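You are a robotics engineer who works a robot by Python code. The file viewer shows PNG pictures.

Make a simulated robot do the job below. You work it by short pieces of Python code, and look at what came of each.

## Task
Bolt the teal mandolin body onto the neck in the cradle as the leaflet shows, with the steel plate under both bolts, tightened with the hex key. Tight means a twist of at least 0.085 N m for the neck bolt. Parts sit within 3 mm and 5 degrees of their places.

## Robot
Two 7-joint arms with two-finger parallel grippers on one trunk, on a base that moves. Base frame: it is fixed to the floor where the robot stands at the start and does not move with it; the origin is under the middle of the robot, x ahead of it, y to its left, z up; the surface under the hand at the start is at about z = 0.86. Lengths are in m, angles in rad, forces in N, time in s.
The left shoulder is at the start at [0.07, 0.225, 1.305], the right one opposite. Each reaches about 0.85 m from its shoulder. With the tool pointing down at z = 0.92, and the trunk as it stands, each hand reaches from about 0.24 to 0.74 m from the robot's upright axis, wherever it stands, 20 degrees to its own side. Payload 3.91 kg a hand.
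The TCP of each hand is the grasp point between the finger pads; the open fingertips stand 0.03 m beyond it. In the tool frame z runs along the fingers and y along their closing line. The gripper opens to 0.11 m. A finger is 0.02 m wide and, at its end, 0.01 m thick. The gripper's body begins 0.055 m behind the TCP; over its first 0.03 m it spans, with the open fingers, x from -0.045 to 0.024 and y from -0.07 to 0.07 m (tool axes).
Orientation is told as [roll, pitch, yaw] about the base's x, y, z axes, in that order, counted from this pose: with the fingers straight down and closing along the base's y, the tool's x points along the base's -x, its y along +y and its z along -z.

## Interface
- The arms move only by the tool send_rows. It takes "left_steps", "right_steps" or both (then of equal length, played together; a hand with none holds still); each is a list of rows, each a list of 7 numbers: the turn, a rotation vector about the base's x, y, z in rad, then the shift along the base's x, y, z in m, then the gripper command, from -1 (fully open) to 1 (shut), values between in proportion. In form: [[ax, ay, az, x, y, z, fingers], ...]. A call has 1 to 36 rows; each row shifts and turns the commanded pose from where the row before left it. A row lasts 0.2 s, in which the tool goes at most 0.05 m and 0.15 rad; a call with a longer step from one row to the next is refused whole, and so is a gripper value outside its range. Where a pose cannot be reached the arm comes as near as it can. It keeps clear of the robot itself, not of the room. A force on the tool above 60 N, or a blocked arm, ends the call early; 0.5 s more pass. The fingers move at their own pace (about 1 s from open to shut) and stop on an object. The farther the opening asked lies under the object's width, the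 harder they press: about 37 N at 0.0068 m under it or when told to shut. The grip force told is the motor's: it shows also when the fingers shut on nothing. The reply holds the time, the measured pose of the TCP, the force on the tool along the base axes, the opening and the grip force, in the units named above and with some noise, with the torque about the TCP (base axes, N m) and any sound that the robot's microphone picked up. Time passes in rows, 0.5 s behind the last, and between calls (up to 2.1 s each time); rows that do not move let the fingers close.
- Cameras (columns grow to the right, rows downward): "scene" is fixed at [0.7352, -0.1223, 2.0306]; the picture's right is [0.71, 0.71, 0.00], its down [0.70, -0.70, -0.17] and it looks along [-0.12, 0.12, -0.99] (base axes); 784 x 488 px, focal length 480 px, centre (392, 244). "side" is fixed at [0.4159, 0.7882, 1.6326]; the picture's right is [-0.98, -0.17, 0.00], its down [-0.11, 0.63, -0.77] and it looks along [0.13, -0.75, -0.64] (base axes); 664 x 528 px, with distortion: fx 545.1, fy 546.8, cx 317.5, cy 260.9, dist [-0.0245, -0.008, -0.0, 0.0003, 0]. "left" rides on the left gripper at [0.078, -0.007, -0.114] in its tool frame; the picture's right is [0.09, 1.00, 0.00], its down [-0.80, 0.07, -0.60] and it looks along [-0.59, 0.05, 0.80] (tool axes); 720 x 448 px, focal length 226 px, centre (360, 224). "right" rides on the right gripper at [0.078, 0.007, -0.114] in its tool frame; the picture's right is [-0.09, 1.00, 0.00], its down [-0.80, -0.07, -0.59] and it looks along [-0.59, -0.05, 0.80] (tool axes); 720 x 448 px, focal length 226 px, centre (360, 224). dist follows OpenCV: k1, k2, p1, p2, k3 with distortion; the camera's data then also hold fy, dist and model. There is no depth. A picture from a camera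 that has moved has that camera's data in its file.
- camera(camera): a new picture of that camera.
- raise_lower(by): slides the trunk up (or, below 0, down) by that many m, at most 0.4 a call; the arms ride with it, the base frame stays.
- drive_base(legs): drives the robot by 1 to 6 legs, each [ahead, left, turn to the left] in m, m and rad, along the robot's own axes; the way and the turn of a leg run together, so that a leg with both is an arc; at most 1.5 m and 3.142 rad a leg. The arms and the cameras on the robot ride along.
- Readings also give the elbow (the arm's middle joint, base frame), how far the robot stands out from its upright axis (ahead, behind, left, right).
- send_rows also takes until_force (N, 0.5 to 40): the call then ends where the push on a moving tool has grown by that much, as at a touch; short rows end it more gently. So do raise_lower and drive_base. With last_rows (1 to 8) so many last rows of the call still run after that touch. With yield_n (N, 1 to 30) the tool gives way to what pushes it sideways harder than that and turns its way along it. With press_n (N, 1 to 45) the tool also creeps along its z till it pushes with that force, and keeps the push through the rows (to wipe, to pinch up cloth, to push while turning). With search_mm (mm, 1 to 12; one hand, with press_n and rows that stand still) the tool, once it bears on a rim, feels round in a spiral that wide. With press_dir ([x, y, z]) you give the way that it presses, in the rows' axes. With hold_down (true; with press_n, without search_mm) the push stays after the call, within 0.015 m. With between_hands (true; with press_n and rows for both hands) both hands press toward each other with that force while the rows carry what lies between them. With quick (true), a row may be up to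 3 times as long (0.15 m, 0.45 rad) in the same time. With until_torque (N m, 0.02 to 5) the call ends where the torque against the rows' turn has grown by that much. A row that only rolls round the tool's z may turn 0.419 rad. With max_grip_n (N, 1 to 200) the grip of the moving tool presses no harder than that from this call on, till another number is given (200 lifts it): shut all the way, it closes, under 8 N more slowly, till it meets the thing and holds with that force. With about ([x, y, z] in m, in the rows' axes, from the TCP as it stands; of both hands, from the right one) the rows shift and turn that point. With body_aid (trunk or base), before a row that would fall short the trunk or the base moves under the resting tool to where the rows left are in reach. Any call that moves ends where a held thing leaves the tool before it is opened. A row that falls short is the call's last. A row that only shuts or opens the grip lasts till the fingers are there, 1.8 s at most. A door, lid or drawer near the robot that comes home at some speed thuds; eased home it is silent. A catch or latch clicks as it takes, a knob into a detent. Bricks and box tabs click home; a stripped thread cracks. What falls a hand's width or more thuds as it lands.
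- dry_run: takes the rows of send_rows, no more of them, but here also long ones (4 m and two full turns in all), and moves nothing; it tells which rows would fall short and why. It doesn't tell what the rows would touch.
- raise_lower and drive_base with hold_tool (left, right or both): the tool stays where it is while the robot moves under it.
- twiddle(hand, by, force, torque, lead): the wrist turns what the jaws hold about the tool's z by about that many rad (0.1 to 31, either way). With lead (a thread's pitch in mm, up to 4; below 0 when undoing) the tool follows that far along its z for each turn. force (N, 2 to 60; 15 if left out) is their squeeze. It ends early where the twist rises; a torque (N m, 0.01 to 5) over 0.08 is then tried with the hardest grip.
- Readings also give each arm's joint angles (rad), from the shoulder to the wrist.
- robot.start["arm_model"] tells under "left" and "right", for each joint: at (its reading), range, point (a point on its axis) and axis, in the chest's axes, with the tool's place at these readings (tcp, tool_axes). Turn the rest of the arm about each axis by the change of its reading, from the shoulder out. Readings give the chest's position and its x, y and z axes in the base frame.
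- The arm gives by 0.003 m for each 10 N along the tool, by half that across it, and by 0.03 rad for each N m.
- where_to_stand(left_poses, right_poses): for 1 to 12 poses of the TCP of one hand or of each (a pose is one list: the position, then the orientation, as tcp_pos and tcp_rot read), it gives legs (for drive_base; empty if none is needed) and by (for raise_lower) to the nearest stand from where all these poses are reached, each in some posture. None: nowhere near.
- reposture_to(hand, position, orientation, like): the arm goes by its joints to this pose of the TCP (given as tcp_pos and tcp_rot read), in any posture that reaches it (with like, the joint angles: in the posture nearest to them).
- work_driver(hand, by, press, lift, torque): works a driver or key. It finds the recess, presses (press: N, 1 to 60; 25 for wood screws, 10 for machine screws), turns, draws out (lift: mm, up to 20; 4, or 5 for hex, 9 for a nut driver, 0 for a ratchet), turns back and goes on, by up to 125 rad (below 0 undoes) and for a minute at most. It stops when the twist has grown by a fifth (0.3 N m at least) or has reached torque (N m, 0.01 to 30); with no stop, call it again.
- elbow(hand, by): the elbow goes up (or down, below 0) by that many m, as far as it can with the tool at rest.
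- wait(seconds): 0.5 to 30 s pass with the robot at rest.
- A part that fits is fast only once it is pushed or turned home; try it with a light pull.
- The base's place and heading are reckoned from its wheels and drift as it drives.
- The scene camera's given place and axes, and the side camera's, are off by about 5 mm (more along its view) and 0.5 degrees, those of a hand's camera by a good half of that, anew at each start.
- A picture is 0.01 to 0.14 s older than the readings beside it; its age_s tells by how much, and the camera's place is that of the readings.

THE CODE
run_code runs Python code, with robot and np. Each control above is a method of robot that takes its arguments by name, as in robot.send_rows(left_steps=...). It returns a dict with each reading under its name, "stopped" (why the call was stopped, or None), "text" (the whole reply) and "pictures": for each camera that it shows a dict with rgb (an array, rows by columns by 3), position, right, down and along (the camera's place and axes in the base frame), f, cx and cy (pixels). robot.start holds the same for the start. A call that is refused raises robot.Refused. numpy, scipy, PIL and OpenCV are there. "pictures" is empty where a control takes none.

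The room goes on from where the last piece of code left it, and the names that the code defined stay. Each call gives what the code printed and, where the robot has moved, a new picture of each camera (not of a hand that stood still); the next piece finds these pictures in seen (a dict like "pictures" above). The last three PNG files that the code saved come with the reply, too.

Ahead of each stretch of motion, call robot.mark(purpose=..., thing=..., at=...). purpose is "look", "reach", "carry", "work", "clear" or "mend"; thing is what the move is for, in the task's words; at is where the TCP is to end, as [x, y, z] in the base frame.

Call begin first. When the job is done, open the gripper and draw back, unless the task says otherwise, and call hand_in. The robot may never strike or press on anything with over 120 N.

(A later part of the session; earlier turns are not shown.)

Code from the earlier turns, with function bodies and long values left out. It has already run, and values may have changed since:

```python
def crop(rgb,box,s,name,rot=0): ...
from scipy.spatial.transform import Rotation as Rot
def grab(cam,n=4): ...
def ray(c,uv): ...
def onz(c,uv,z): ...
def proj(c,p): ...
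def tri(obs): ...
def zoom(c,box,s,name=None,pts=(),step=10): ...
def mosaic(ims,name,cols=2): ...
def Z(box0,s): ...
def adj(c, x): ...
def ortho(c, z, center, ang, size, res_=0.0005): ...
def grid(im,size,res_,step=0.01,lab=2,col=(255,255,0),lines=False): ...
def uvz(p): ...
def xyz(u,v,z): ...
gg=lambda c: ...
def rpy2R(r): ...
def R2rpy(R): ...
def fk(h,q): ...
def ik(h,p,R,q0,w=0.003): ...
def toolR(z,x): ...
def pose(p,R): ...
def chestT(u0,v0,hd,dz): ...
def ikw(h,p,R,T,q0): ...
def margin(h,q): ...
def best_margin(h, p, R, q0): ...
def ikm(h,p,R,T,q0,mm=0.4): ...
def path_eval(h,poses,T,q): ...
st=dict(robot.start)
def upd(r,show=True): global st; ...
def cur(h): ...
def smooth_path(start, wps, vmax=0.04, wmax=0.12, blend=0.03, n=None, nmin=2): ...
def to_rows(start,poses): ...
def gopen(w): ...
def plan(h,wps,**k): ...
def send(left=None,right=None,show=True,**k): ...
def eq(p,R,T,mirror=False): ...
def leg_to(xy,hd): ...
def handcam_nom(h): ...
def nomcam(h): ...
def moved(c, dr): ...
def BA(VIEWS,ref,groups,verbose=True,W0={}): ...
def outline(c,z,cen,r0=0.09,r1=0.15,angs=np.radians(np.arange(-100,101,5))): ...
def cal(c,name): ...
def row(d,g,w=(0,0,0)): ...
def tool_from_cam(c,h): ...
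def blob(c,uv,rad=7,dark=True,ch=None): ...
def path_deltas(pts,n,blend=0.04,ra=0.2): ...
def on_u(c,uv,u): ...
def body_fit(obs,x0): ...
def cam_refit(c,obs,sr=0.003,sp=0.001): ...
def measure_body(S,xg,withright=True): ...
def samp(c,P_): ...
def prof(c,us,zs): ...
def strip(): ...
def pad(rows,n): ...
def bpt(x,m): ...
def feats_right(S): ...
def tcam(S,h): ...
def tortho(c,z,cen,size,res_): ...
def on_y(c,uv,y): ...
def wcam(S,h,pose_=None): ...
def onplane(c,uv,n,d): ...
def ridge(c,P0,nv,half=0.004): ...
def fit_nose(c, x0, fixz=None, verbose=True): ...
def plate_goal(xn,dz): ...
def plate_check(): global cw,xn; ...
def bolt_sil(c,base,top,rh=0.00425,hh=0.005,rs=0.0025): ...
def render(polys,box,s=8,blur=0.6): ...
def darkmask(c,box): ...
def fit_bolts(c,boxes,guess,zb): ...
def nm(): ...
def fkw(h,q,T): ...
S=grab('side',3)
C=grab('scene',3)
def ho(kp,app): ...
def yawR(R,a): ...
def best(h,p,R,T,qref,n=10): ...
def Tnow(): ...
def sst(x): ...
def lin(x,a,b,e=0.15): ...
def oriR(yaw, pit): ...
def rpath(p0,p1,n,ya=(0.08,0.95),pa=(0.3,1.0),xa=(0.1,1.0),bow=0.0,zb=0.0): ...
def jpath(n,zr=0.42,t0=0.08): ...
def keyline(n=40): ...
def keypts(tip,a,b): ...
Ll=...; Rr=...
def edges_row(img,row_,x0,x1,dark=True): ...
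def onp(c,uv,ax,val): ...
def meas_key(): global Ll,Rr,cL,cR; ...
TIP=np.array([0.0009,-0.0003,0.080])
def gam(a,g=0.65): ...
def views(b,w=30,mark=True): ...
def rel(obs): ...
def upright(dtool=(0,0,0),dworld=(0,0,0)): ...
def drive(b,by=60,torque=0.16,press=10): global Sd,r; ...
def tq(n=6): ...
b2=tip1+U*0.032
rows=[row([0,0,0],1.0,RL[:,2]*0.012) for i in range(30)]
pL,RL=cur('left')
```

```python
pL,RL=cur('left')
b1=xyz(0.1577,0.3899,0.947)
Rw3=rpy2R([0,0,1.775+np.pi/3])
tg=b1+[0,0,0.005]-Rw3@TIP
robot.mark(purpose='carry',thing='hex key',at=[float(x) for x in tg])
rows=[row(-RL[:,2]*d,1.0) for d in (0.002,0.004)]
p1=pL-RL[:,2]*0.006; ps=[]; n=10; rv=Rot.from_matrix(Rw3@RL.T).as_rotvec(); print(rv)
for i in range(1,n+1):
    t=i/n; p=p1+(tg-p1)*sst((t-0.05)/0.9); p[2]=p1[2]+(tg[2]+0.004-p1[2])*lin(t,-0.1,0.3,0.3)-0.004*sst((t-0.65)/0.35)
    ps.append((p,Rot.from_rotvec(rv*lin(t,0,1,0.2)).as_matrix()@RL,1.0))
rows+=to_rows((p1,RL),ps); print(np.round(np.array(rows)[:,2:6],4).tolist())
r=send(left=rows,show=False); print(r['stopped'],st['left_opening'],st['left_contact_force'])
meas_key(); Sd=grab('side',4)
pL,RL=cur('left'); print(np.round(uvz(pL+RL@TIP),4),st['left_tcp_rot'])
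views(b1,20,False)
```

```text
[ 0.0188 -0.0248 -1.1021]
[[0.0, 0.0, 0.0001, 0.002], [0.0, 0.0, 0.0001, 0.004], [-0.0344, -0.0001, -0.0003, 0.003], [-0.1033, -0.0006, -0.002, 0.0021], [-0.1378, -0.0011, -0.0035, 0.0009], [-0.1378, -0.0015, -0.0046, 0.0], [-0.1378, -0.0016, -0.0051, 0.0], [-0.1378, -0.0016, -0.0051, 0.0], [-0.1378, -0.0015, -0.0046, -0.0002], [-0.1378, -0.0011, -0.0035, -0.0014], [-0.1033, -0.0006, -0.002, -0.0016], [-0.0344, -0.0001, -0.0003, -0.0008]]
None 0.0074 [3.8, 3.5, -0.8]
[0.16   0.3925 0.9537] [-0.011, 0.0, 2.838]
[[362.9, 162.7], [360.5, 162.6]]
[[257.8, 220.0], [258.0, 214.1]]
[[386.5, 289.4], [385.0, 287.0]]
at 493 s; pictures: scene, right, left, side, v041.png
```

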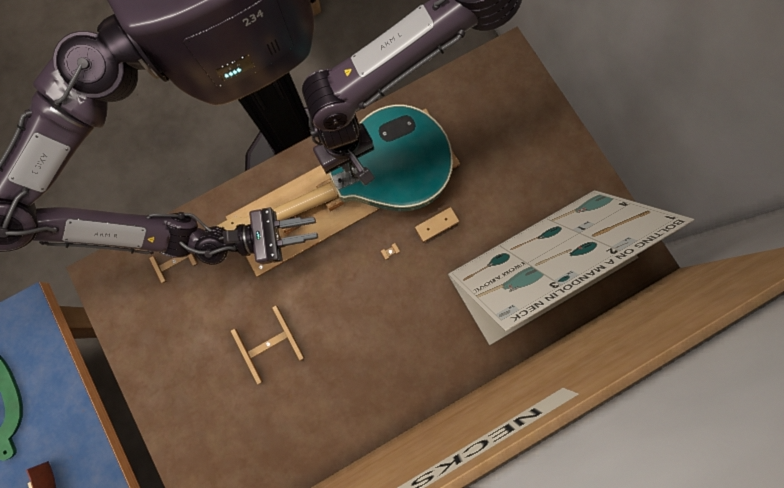

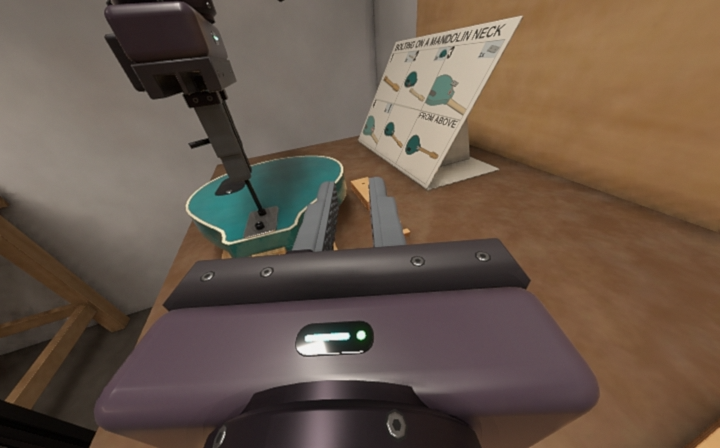

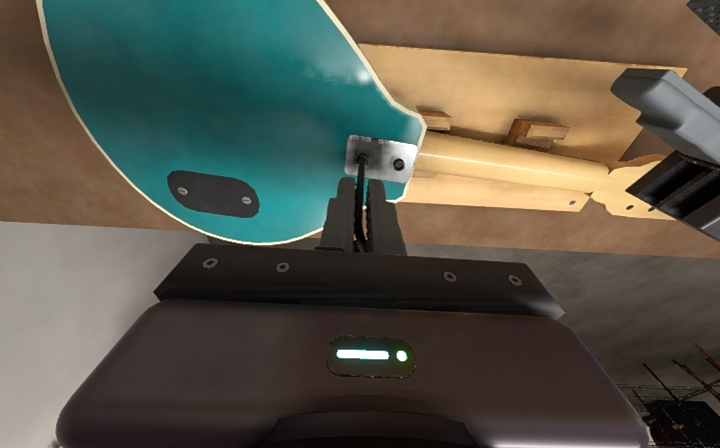

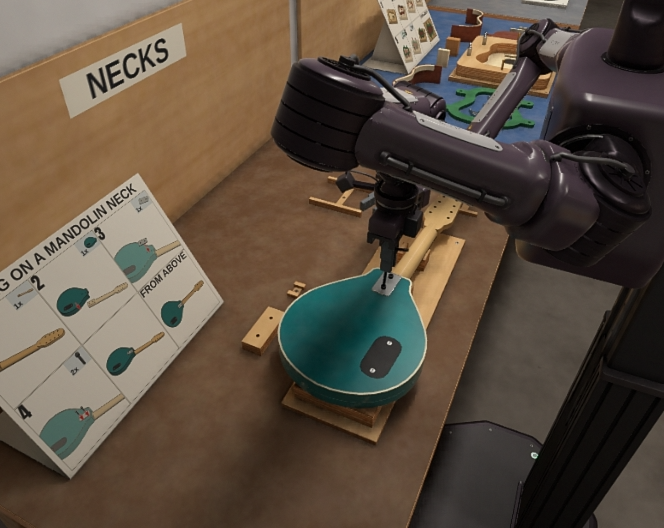

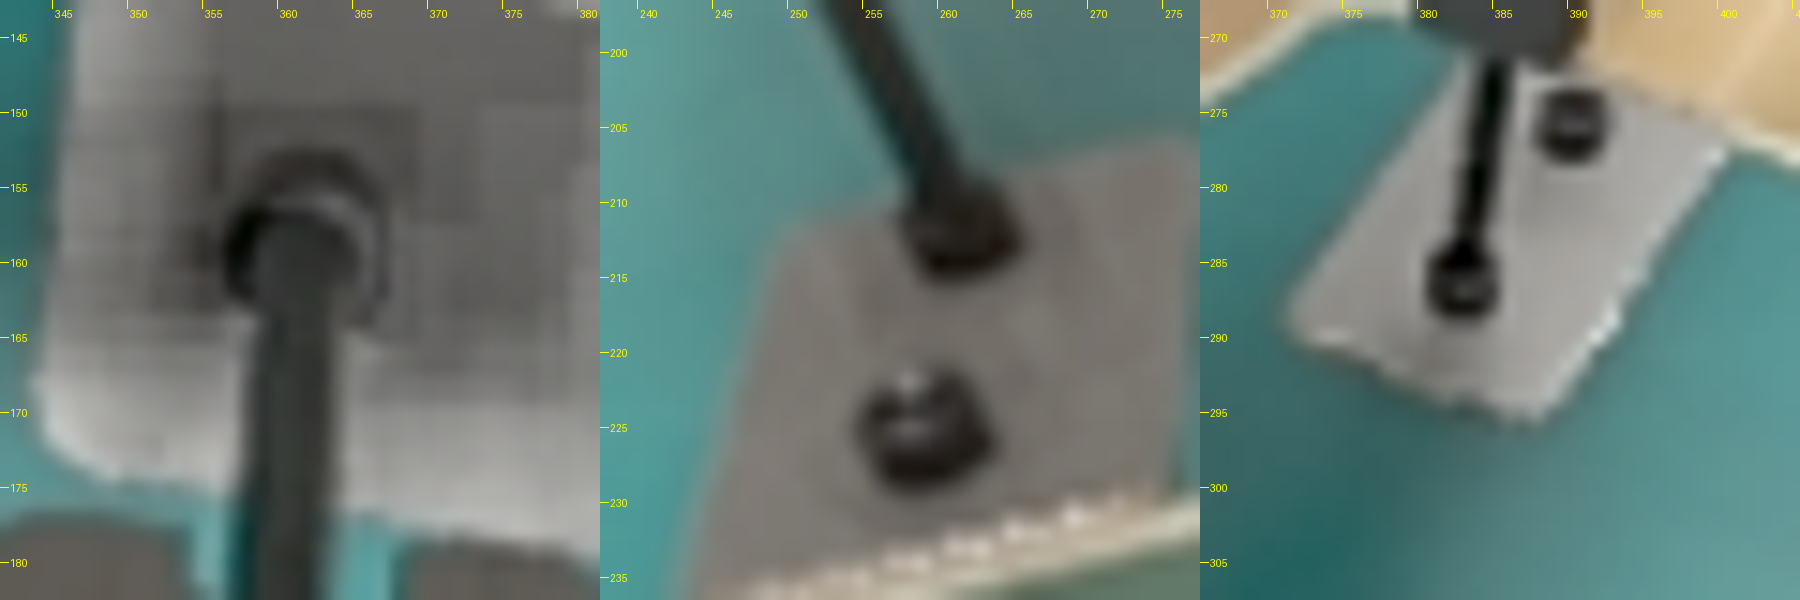

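```python
print(st['text'])
Sc=grab('scene',5); Sd=grab('side',5)
zoom(Sc,(195,80,480,290),6,nm(),step=20)
zoom(Sd,(260,180,490,450),6,nm(),step=20)
zoom(gam(Ll['rgb'],0.8),(300,30,720,270),4,nm(),step=20)
```

```text
time: 493.4
left_tcp_pos: [0.4199, 0.0472, 1.0337]
left_tcp_rot: [-0.011, 0.0, 2.838]
left_contact_force: [3.8, 3.5, -0.8]
left_wrist_torque: [0.32, -0.12, 0.38]
left_opening: 0.0074
left_grasp_force: 36.9
left_joint angles: [1.983, 0.436, -1.965, 2.255, -1.185, 0.159, 0.155]
left_elbow: [0.4883, 0.3063, 1.406]
right_tcp_pos: [0.4549, -0.1246, 1.0195]
right_tcp_rot: [-2.383, 1.563, 1.704]
right_contact_force: [-0.2, -0.3, 0.2]
right_wrist_torque: [0.02, -0.03, -0.01]
right_opening: 0.0223
right_grasp_force: 0.0
right_joint angles: [1.131, 1.19, -2.105, 2.011, 0.555, 0.494, -2.147]
right_elbow: [0.1324, -0.463, 1.236]
left joints allow a turn about the tool's z of: [3.316, -2.793]
trunk travel left (down, up): [-0.794, 0.146]
robot x, y, heading: [0.082, 0.0625, -0.261]
stands out: [0.437, 0.265, 0.405, 0.573]
chest position: [0.0889, 0.0626, 1.2984]
chest axes: [[0.9673, -0.2537, -0.0037], [0.2537, 0.9673, 0.0003], [0.0035, -0.0012, 1.0]]
at 493 s; pictures: v042.png, v043.png, v044.png
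```

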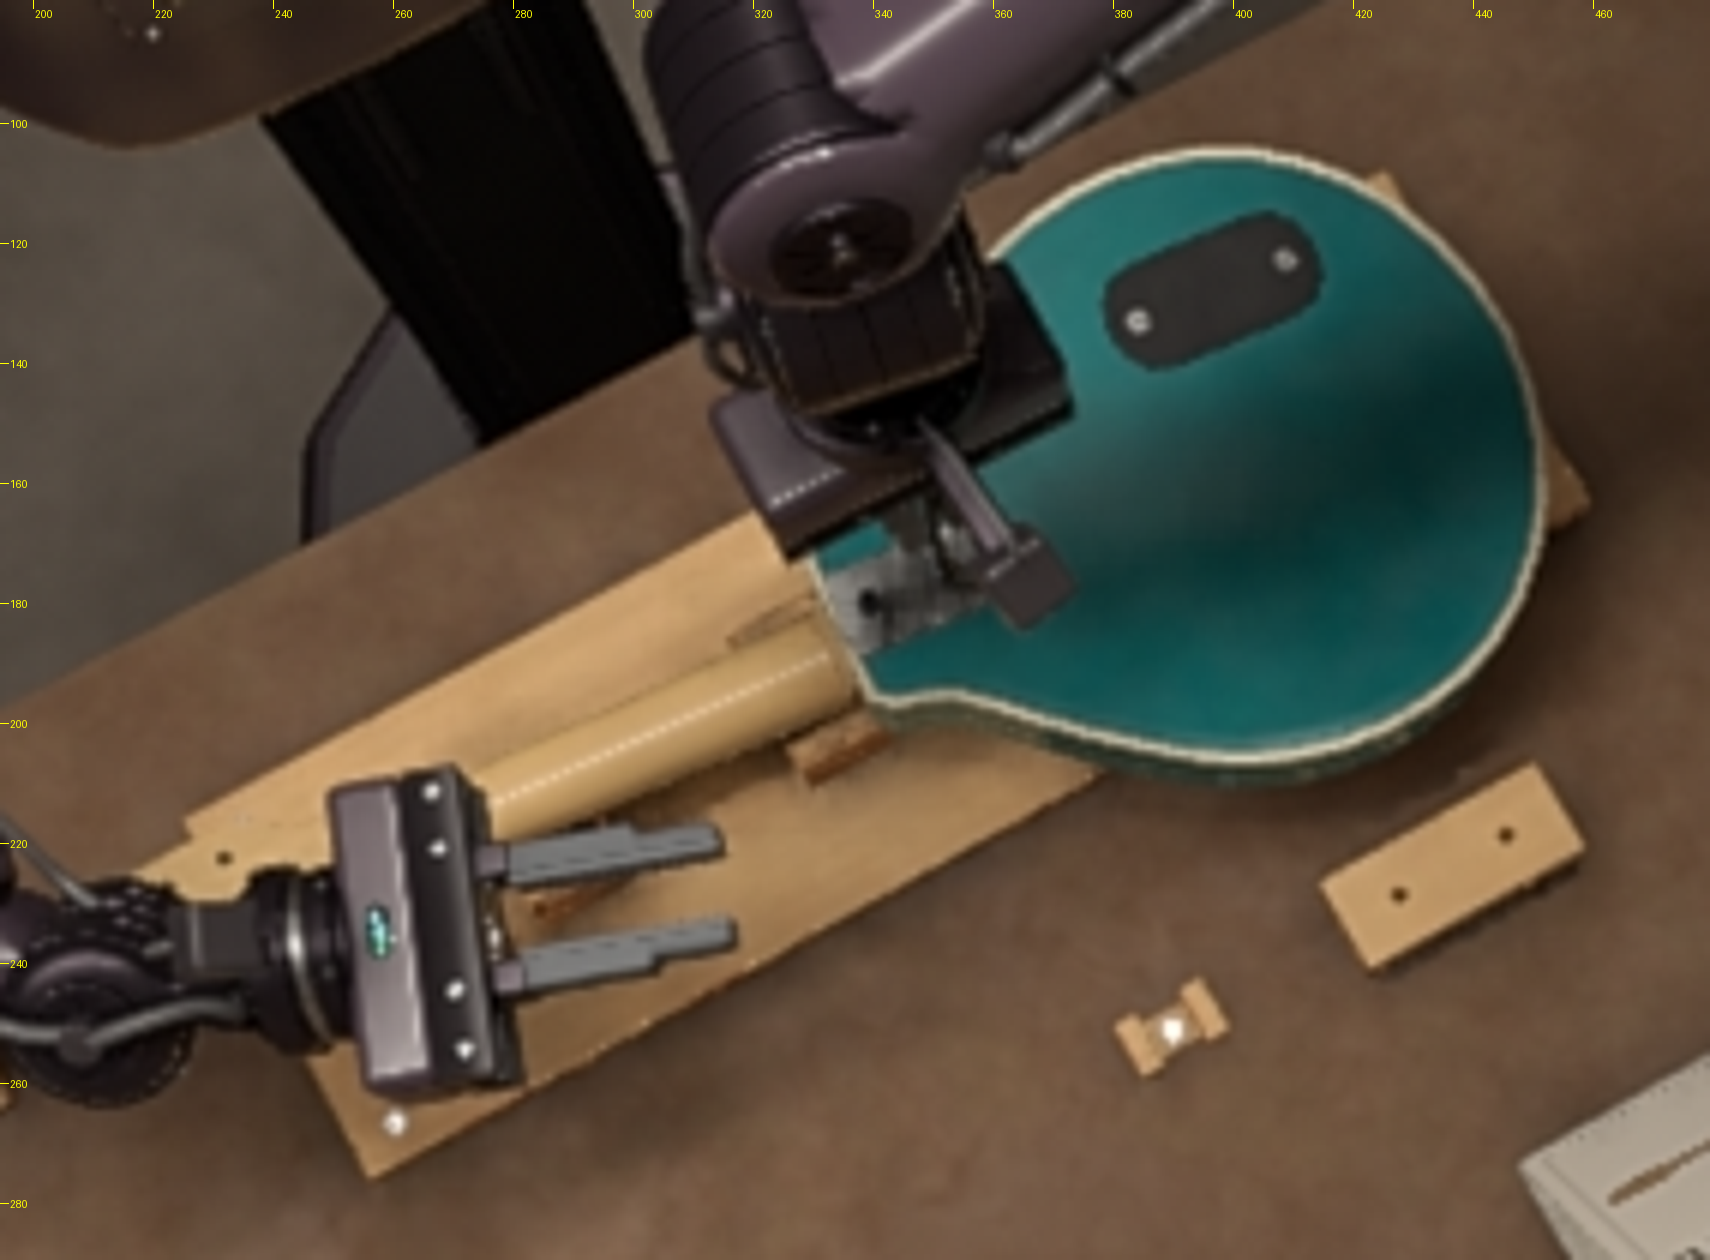

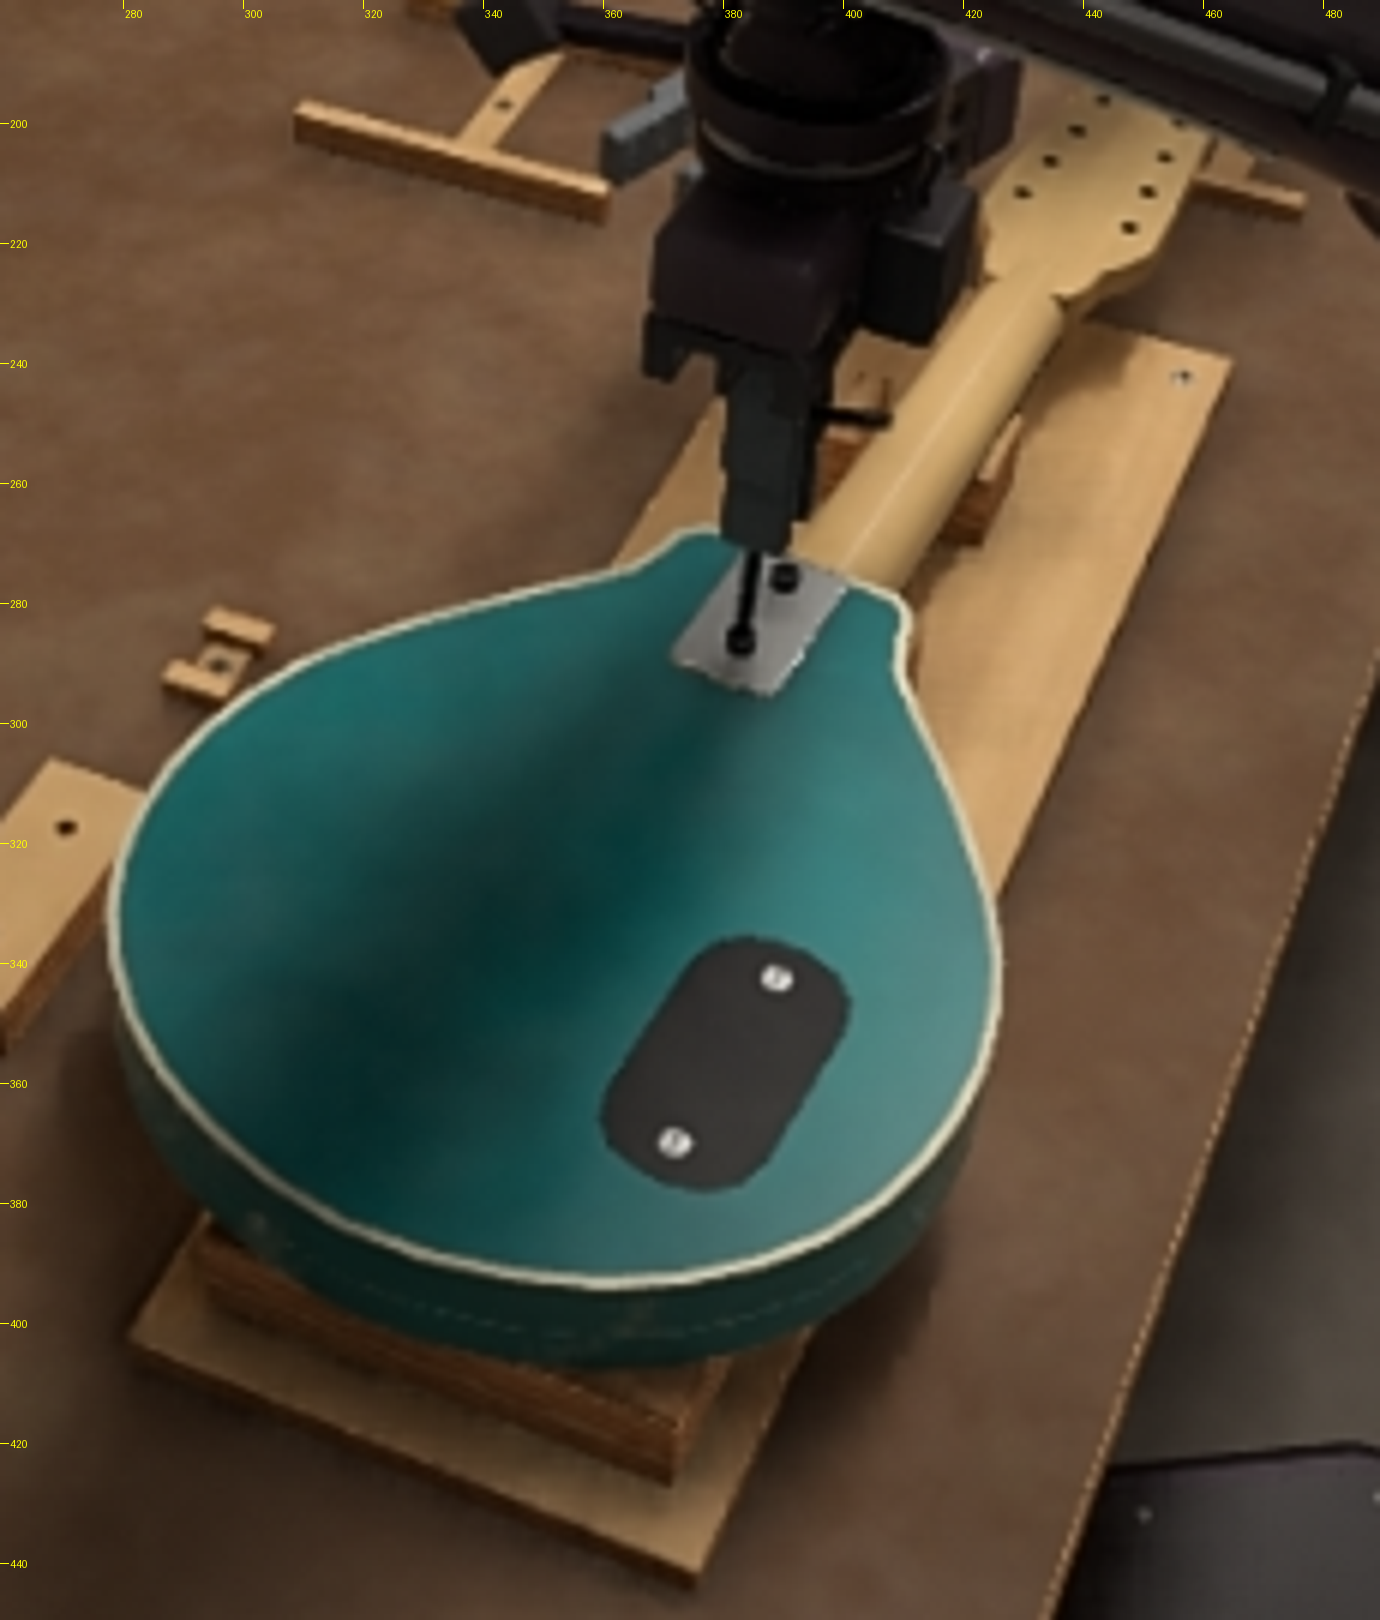

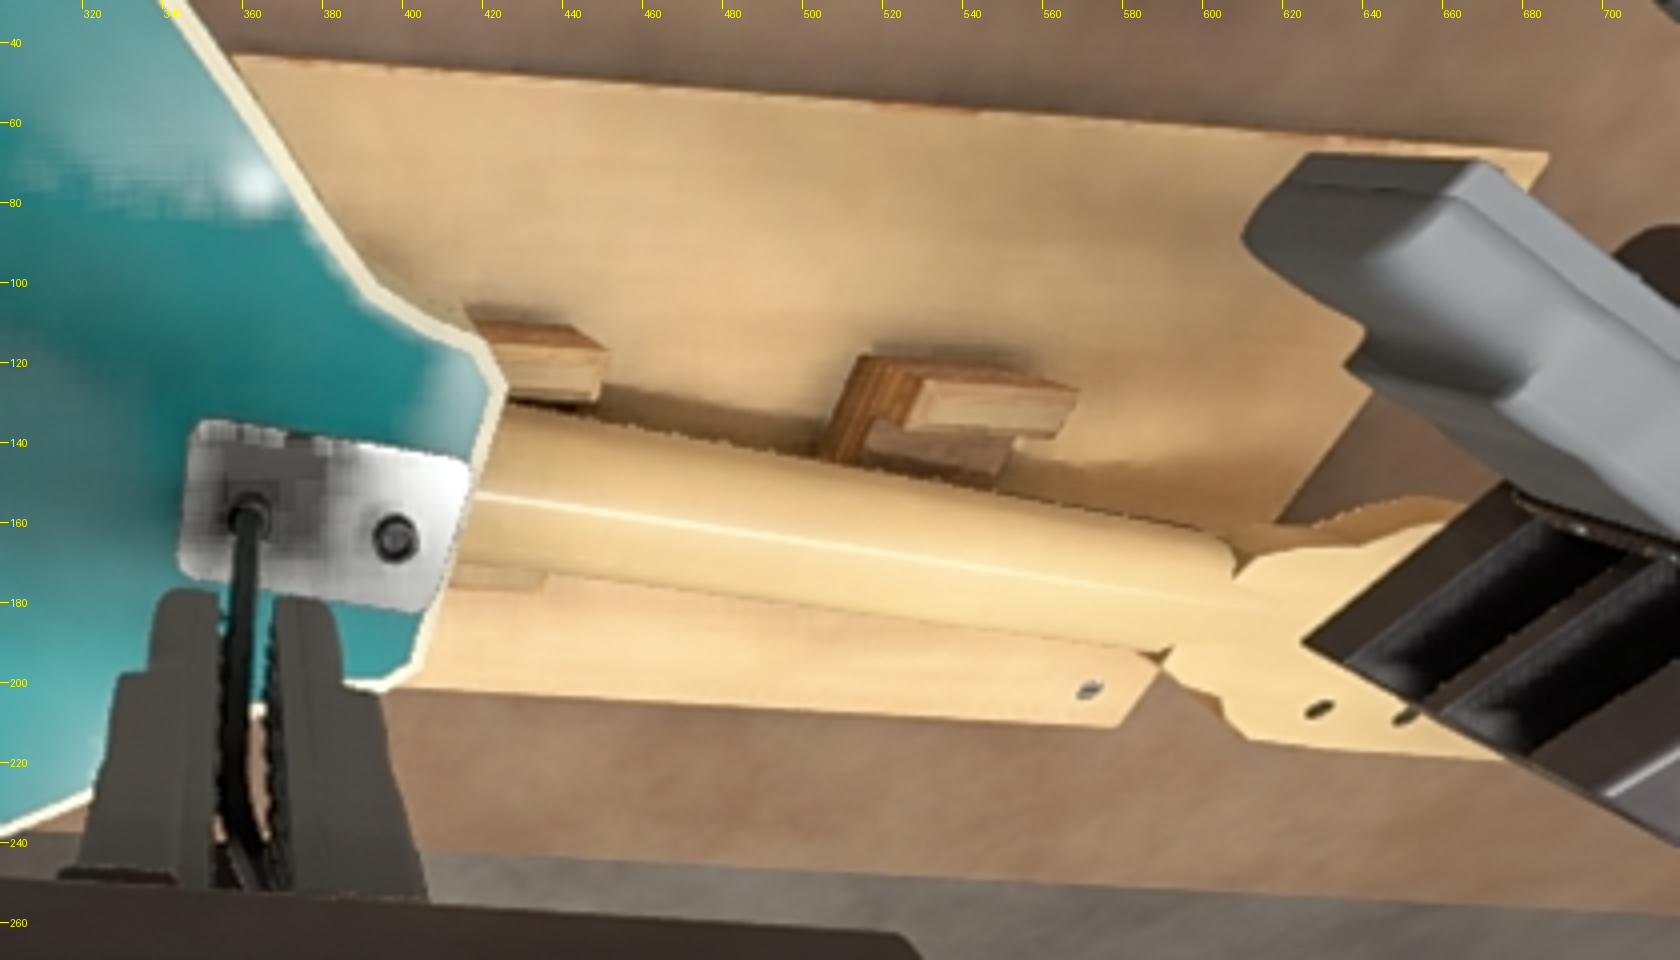

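```python
MS_Sc,MS_Sd,MS_Ll,MS_Rr=Sc,Sd,Ll,Rr
pL,RL=cur('left')
robot.mark(purpose='mend',thing='hex key',at=[float(x) for x in pL])
rows=[row([0.0001,0.0001,0],1.0,-RL[:,2]*0.03) for i in range(8)]
r=send(left=rows,until_torque=0.42,about=[float(x) for x in RL@TIP])
print('turned',Rot.from_matrix(cur('left')[1]@RL.T).as_rotvec())
```

```text
time: 495.3
left_tcp_pos: [0.4193, 0.0487, 1.034]
left_tcp_rot: [-0.005, 0.008, 3.062]
left_contact_force: [1.0, 3.7, 5.0]
left_wrist_torque: [0.15, 0.0, 0.24]
left_opening: 0.0055
left_grasp_force: 37.3
left_joint angles: [1.962, 0.443, -1.944, 2.255, -1.206, 0.141, 0.379]
left_elbow: [0.4898, 0.3073, 1.3995]
right_tcp_pos: [0.4548, -0.1248, 1.0197]
right_tcp_rot: [-2.422, 1.563, 1.67]
right_contact_force: [0.7, -0.3, 0.9]
right_wrist_torque: [0.02, 0.02, -0.01]
right_opening: 0.0223
right_grasp_force: 0.0
right_joint angles: [1.133, 1.19, -2.103, 2.009, 0.553, 0.494, -2.147]
right_elbow: [0.1324, -0.463, 1.236]
left joints allow a turn about the tool's z of: [3.491, -2.618]
trunk travel left (down, up): [-0.794, 0.146]
robot x, y, heading: [0.082, 0.0624, -0.261]
stands out: [0.437, 0.265, 0.407, 0.573]
chest position: [0.0886, 0.0627, 1.2988]
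chest axes: [[0.9672, -0.2539, -0.0031], [0.2539, 0.9672, 0.0003], [0.0029, -0.0011, 1.0]]
turned [-0.0074 -0.0067  0.224 ]
at 495 s; pictures: scene, right, left, side
```

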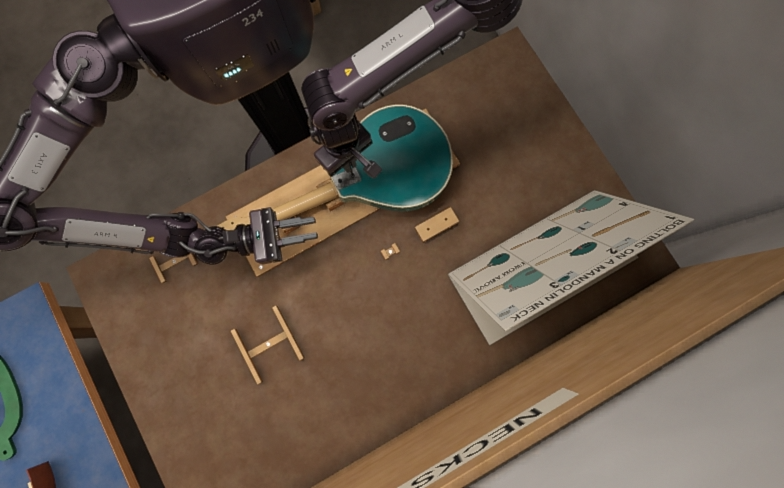

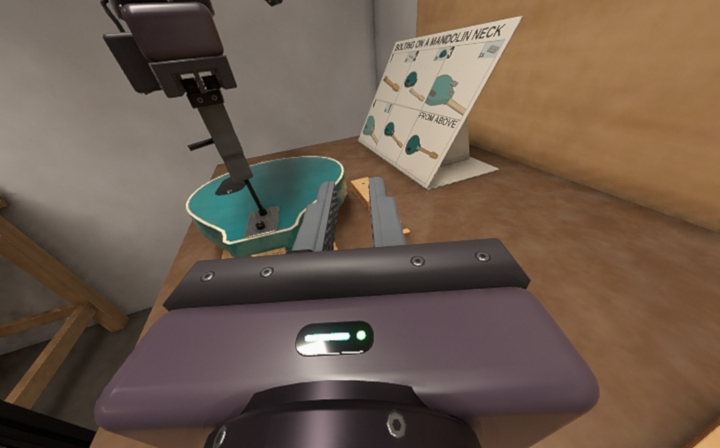

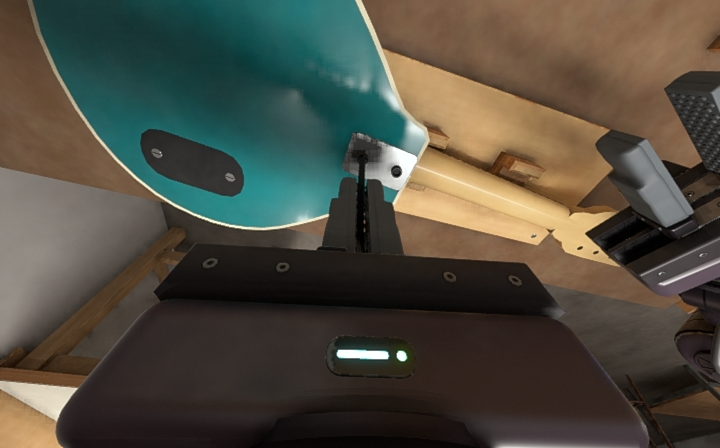

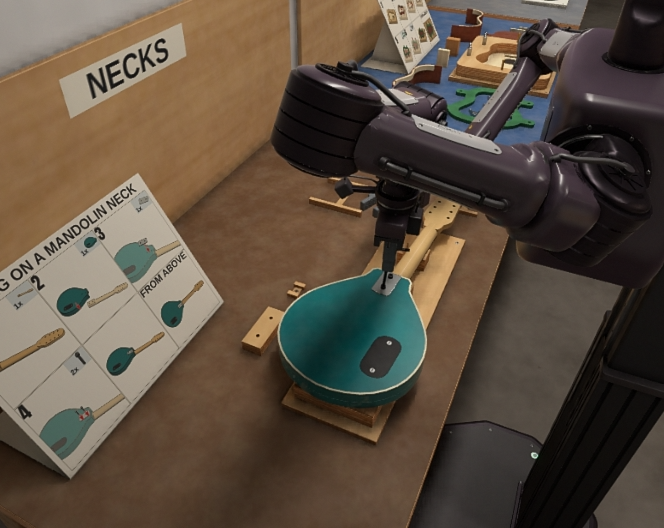

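```python
pL,RL=cur('left')
rows=[row([0.00002,0.00008,0.00015],1.0,-RL[:,2]*0.02) for i in range(8)]
r=send(left=rows,until_torque=0.29,about=[float(x) for x in RL@TIP])
print('turned',Rot.from_matrix(cur('left')[1]@RL.T).as_rotvec())
```

```text
time: 497.1
left_tcp_pos: [0.4184, 0.0472, 1.0335]
left_tcp_rot: [0.003, 0.012, -3.061]
left_contact_force: [0.6, -2.6, 1.3]
left_wrist_torque: [-0.2, -0.16, 0.01]
left_opening: 0.0045
left_grasp_force: 36.7
left_joint angles: [1.946, 0.456, -1.929, 2.262, -1.218, 0.129, 0.539]
left_elbow: [0.4908, 0.308, 1.3917]
right_tcp_pos: [0.4537, -0.1252, 1.0195]
right_tcp_rot: [-2.424, 1.563, 1.667]
right_contact_force: [-0.1, 0.6, -0.8]
right_wrist_torque: [-0.01, 0.0, 0.01]
right_opening: 0.0223
right_grasp_force: 0.0
right_joint angles: [1.133, 1.19, -2.103, 2.011, 0.553, 0.492, -2.147]
right_elbow: [0.1336, -0.4651, 1.235]
left joints allow a turn about the tool's z of: [3.665, -2.443]
trunk travel left (down, up): [-0.794, 0.146]
robot x, y, heading: [0.082, 0.0624, -0.261]
stands out: [0.438, 0.265, 0.408, 0.574]
chest position: [0.0885, 0.0616, 1.2987]
chest axes: [[0.9672, -0.2539, -0.0037], [0.2539, 0.9672, 0.0015], [0.0032, -0.0024, 1.0]]
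turned [-0.008  -0.004   0.1601]
at 497 s; pictures: scene, left, side
```

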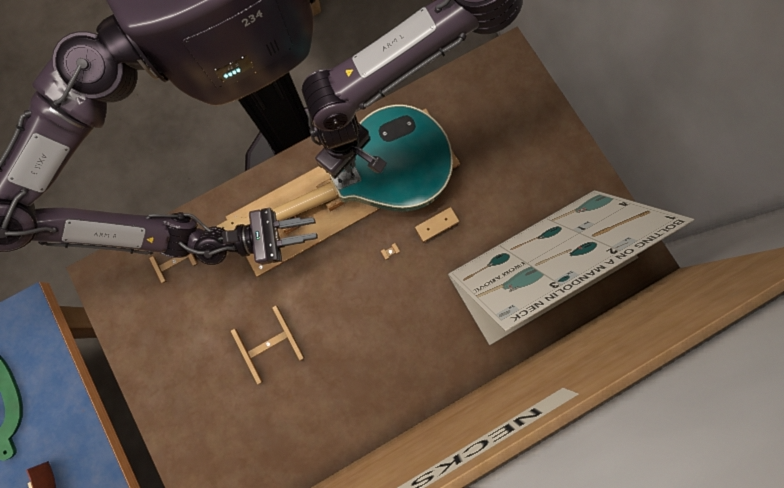

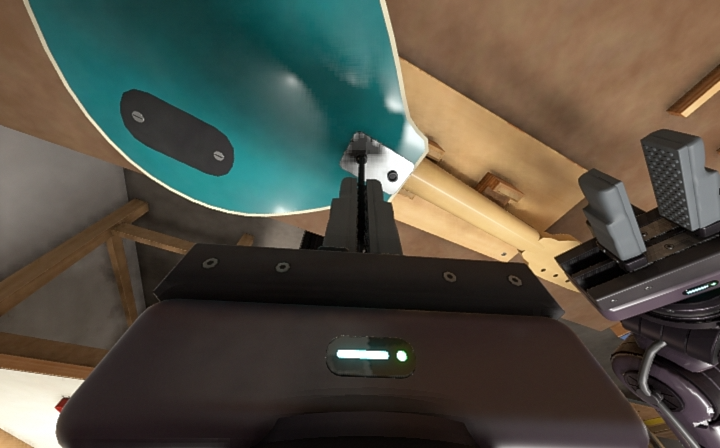

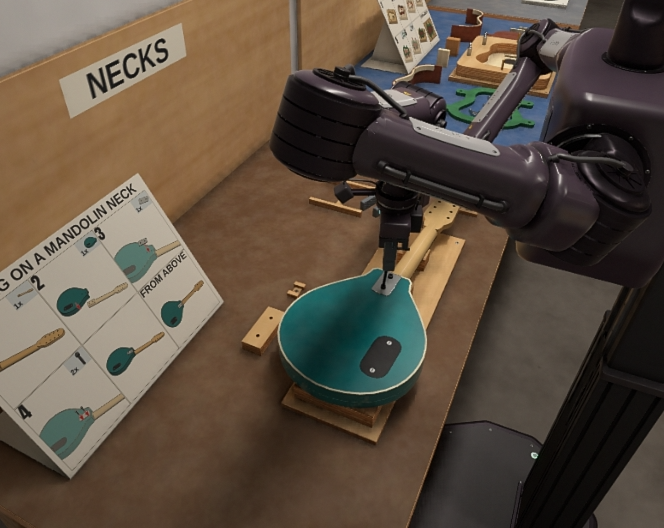

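```python
pL,RL=cur('left')
robot.mark(purpose='mend',thing='hex key',at=[float(x) for x in pL+[0,0,0.014]])
rows=[row([0.0001,-0.0002,0.0003],1.0,-RL[:,2]*0.02),row([0.0001,-0.0002,0.001],1.0,-RL[:,2]*0.015)]+[row([0,0,d],1.0) for d in (0.002,0.003,0.004,0.004)]
r=send(left=rows,until_force=5)
meas_key(); Sd=grab('side',4)
pL,RL=cur('left'); print(np.round(uvz(pL+RL@TIP),4),st['left_tcp_rot'])
views(xyz(0.159,0.393,0.953),30,False)
```

```text
time: 498.8
left_tcp_pos: [0.4188, 0.0476, 1.0463]
left_tcp_rot: [0.0, 0.003, -3.026]
left_contact_force: [0.0, 0.2, -0.6]
left_wrist_torque: [0.01, -0.02, -0.01]
left_opening: 0.0044
left_grasp_force: 37.2
left_joint angles: [1.969, 0.471, -1.897, 2.271, -1.239, 0.175, 0.572]
left_elbow: [0.4868, 0.3141, 1.4003]
right_tcp_pos: [0.4538, -0.125, 1.0194]
right_tcp_rot: [-2.42, 1.563, 1.669]
right_contact_force: [-0.1, -0.5, 0.7]
right_wrist_torque: [0.01, 0.03, 0.01]
right_opening: 0.0223
right_grasp_force: 0.1
right_joint angles: [1.133, 1.19, -2.103, 2.011, 0.553, 0.494, -2.147]
right_elbow: [0.1336, -0.4651, 1.235]
left joints allow a turn about the tool's z of: [3.665, -2.443]
trunk travel left (down, up): [-0.794, 0.146]
robot x, y, heading: [0.082, 0.0625, -0.261]
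stands out: [0.438, 0.265, 0.412, 0.574]
chest position: [0.0875, 0.0622, 1.2987]
chest axes: [[0.9673, -0.2537, -0.0034], [0.2538, 0.9673, 0.001], [0.003, -0.0018, 1.0]]
[0.1596 0.3913 0.9663] [0.0, 0.003, -3.026]
[[361.9, 155.9], [360.5, 162.6]]
[[259.6, 214.2], [254.2, 205.2]]
[[384.9, 286.9], [386.2, 282.0]]
at 499 s; pictures: scene, left, side, v045.png
```

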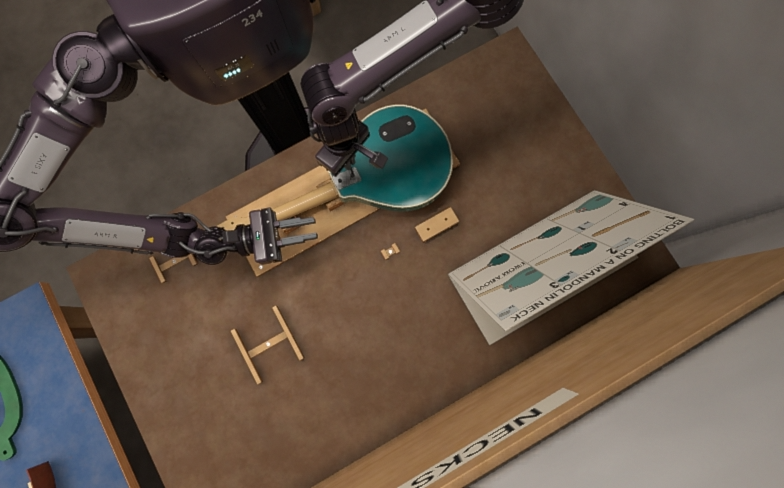

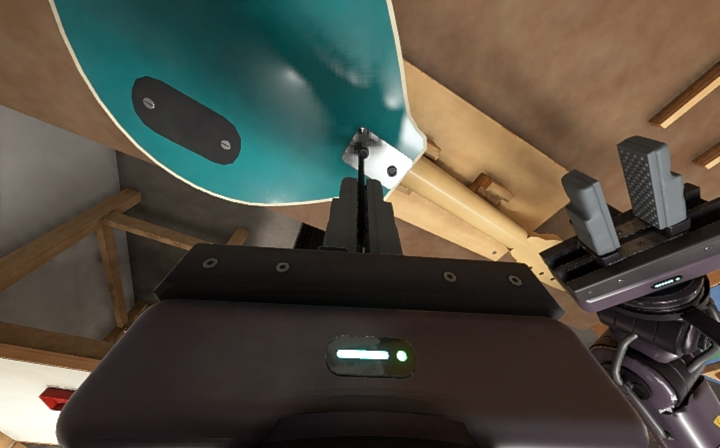

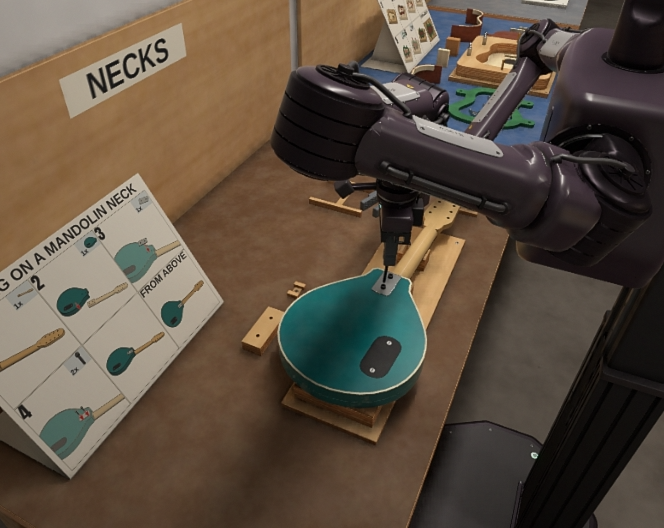

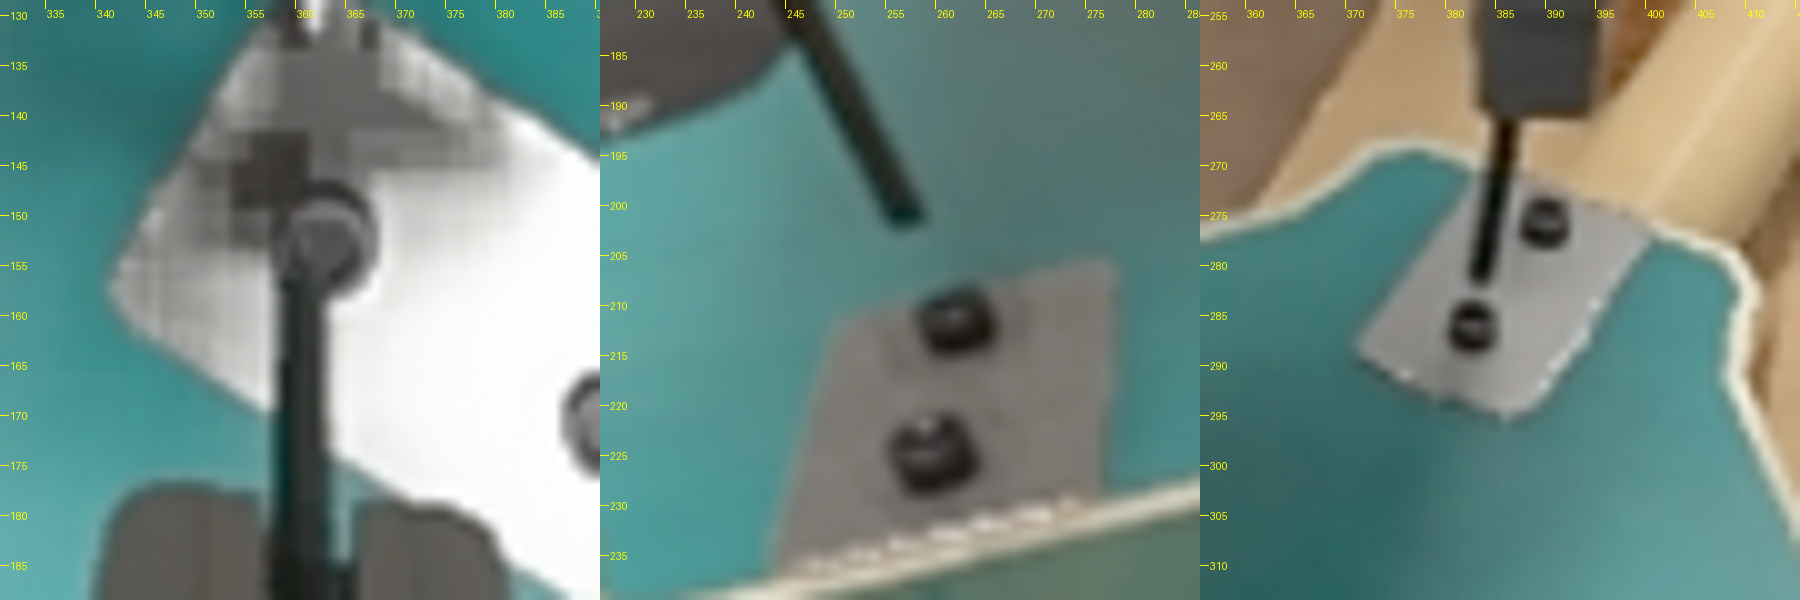

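```python
Sc=grab('scene',6); Sd=grab('side',6)
mosaic([zoom(S,(400,190,480,270),10),zoom(Sd,(400,170,480,250),10),zoom(C,(200,195,300,275),8),zoom(Sc,(180,195,280,275),8)],nm(),2)
zoom(gam(Ll['rgb'],0.9),(380,100,640,320),7,nm())
```

```text
at 499 s; pictures: v046.png, v047.png
```

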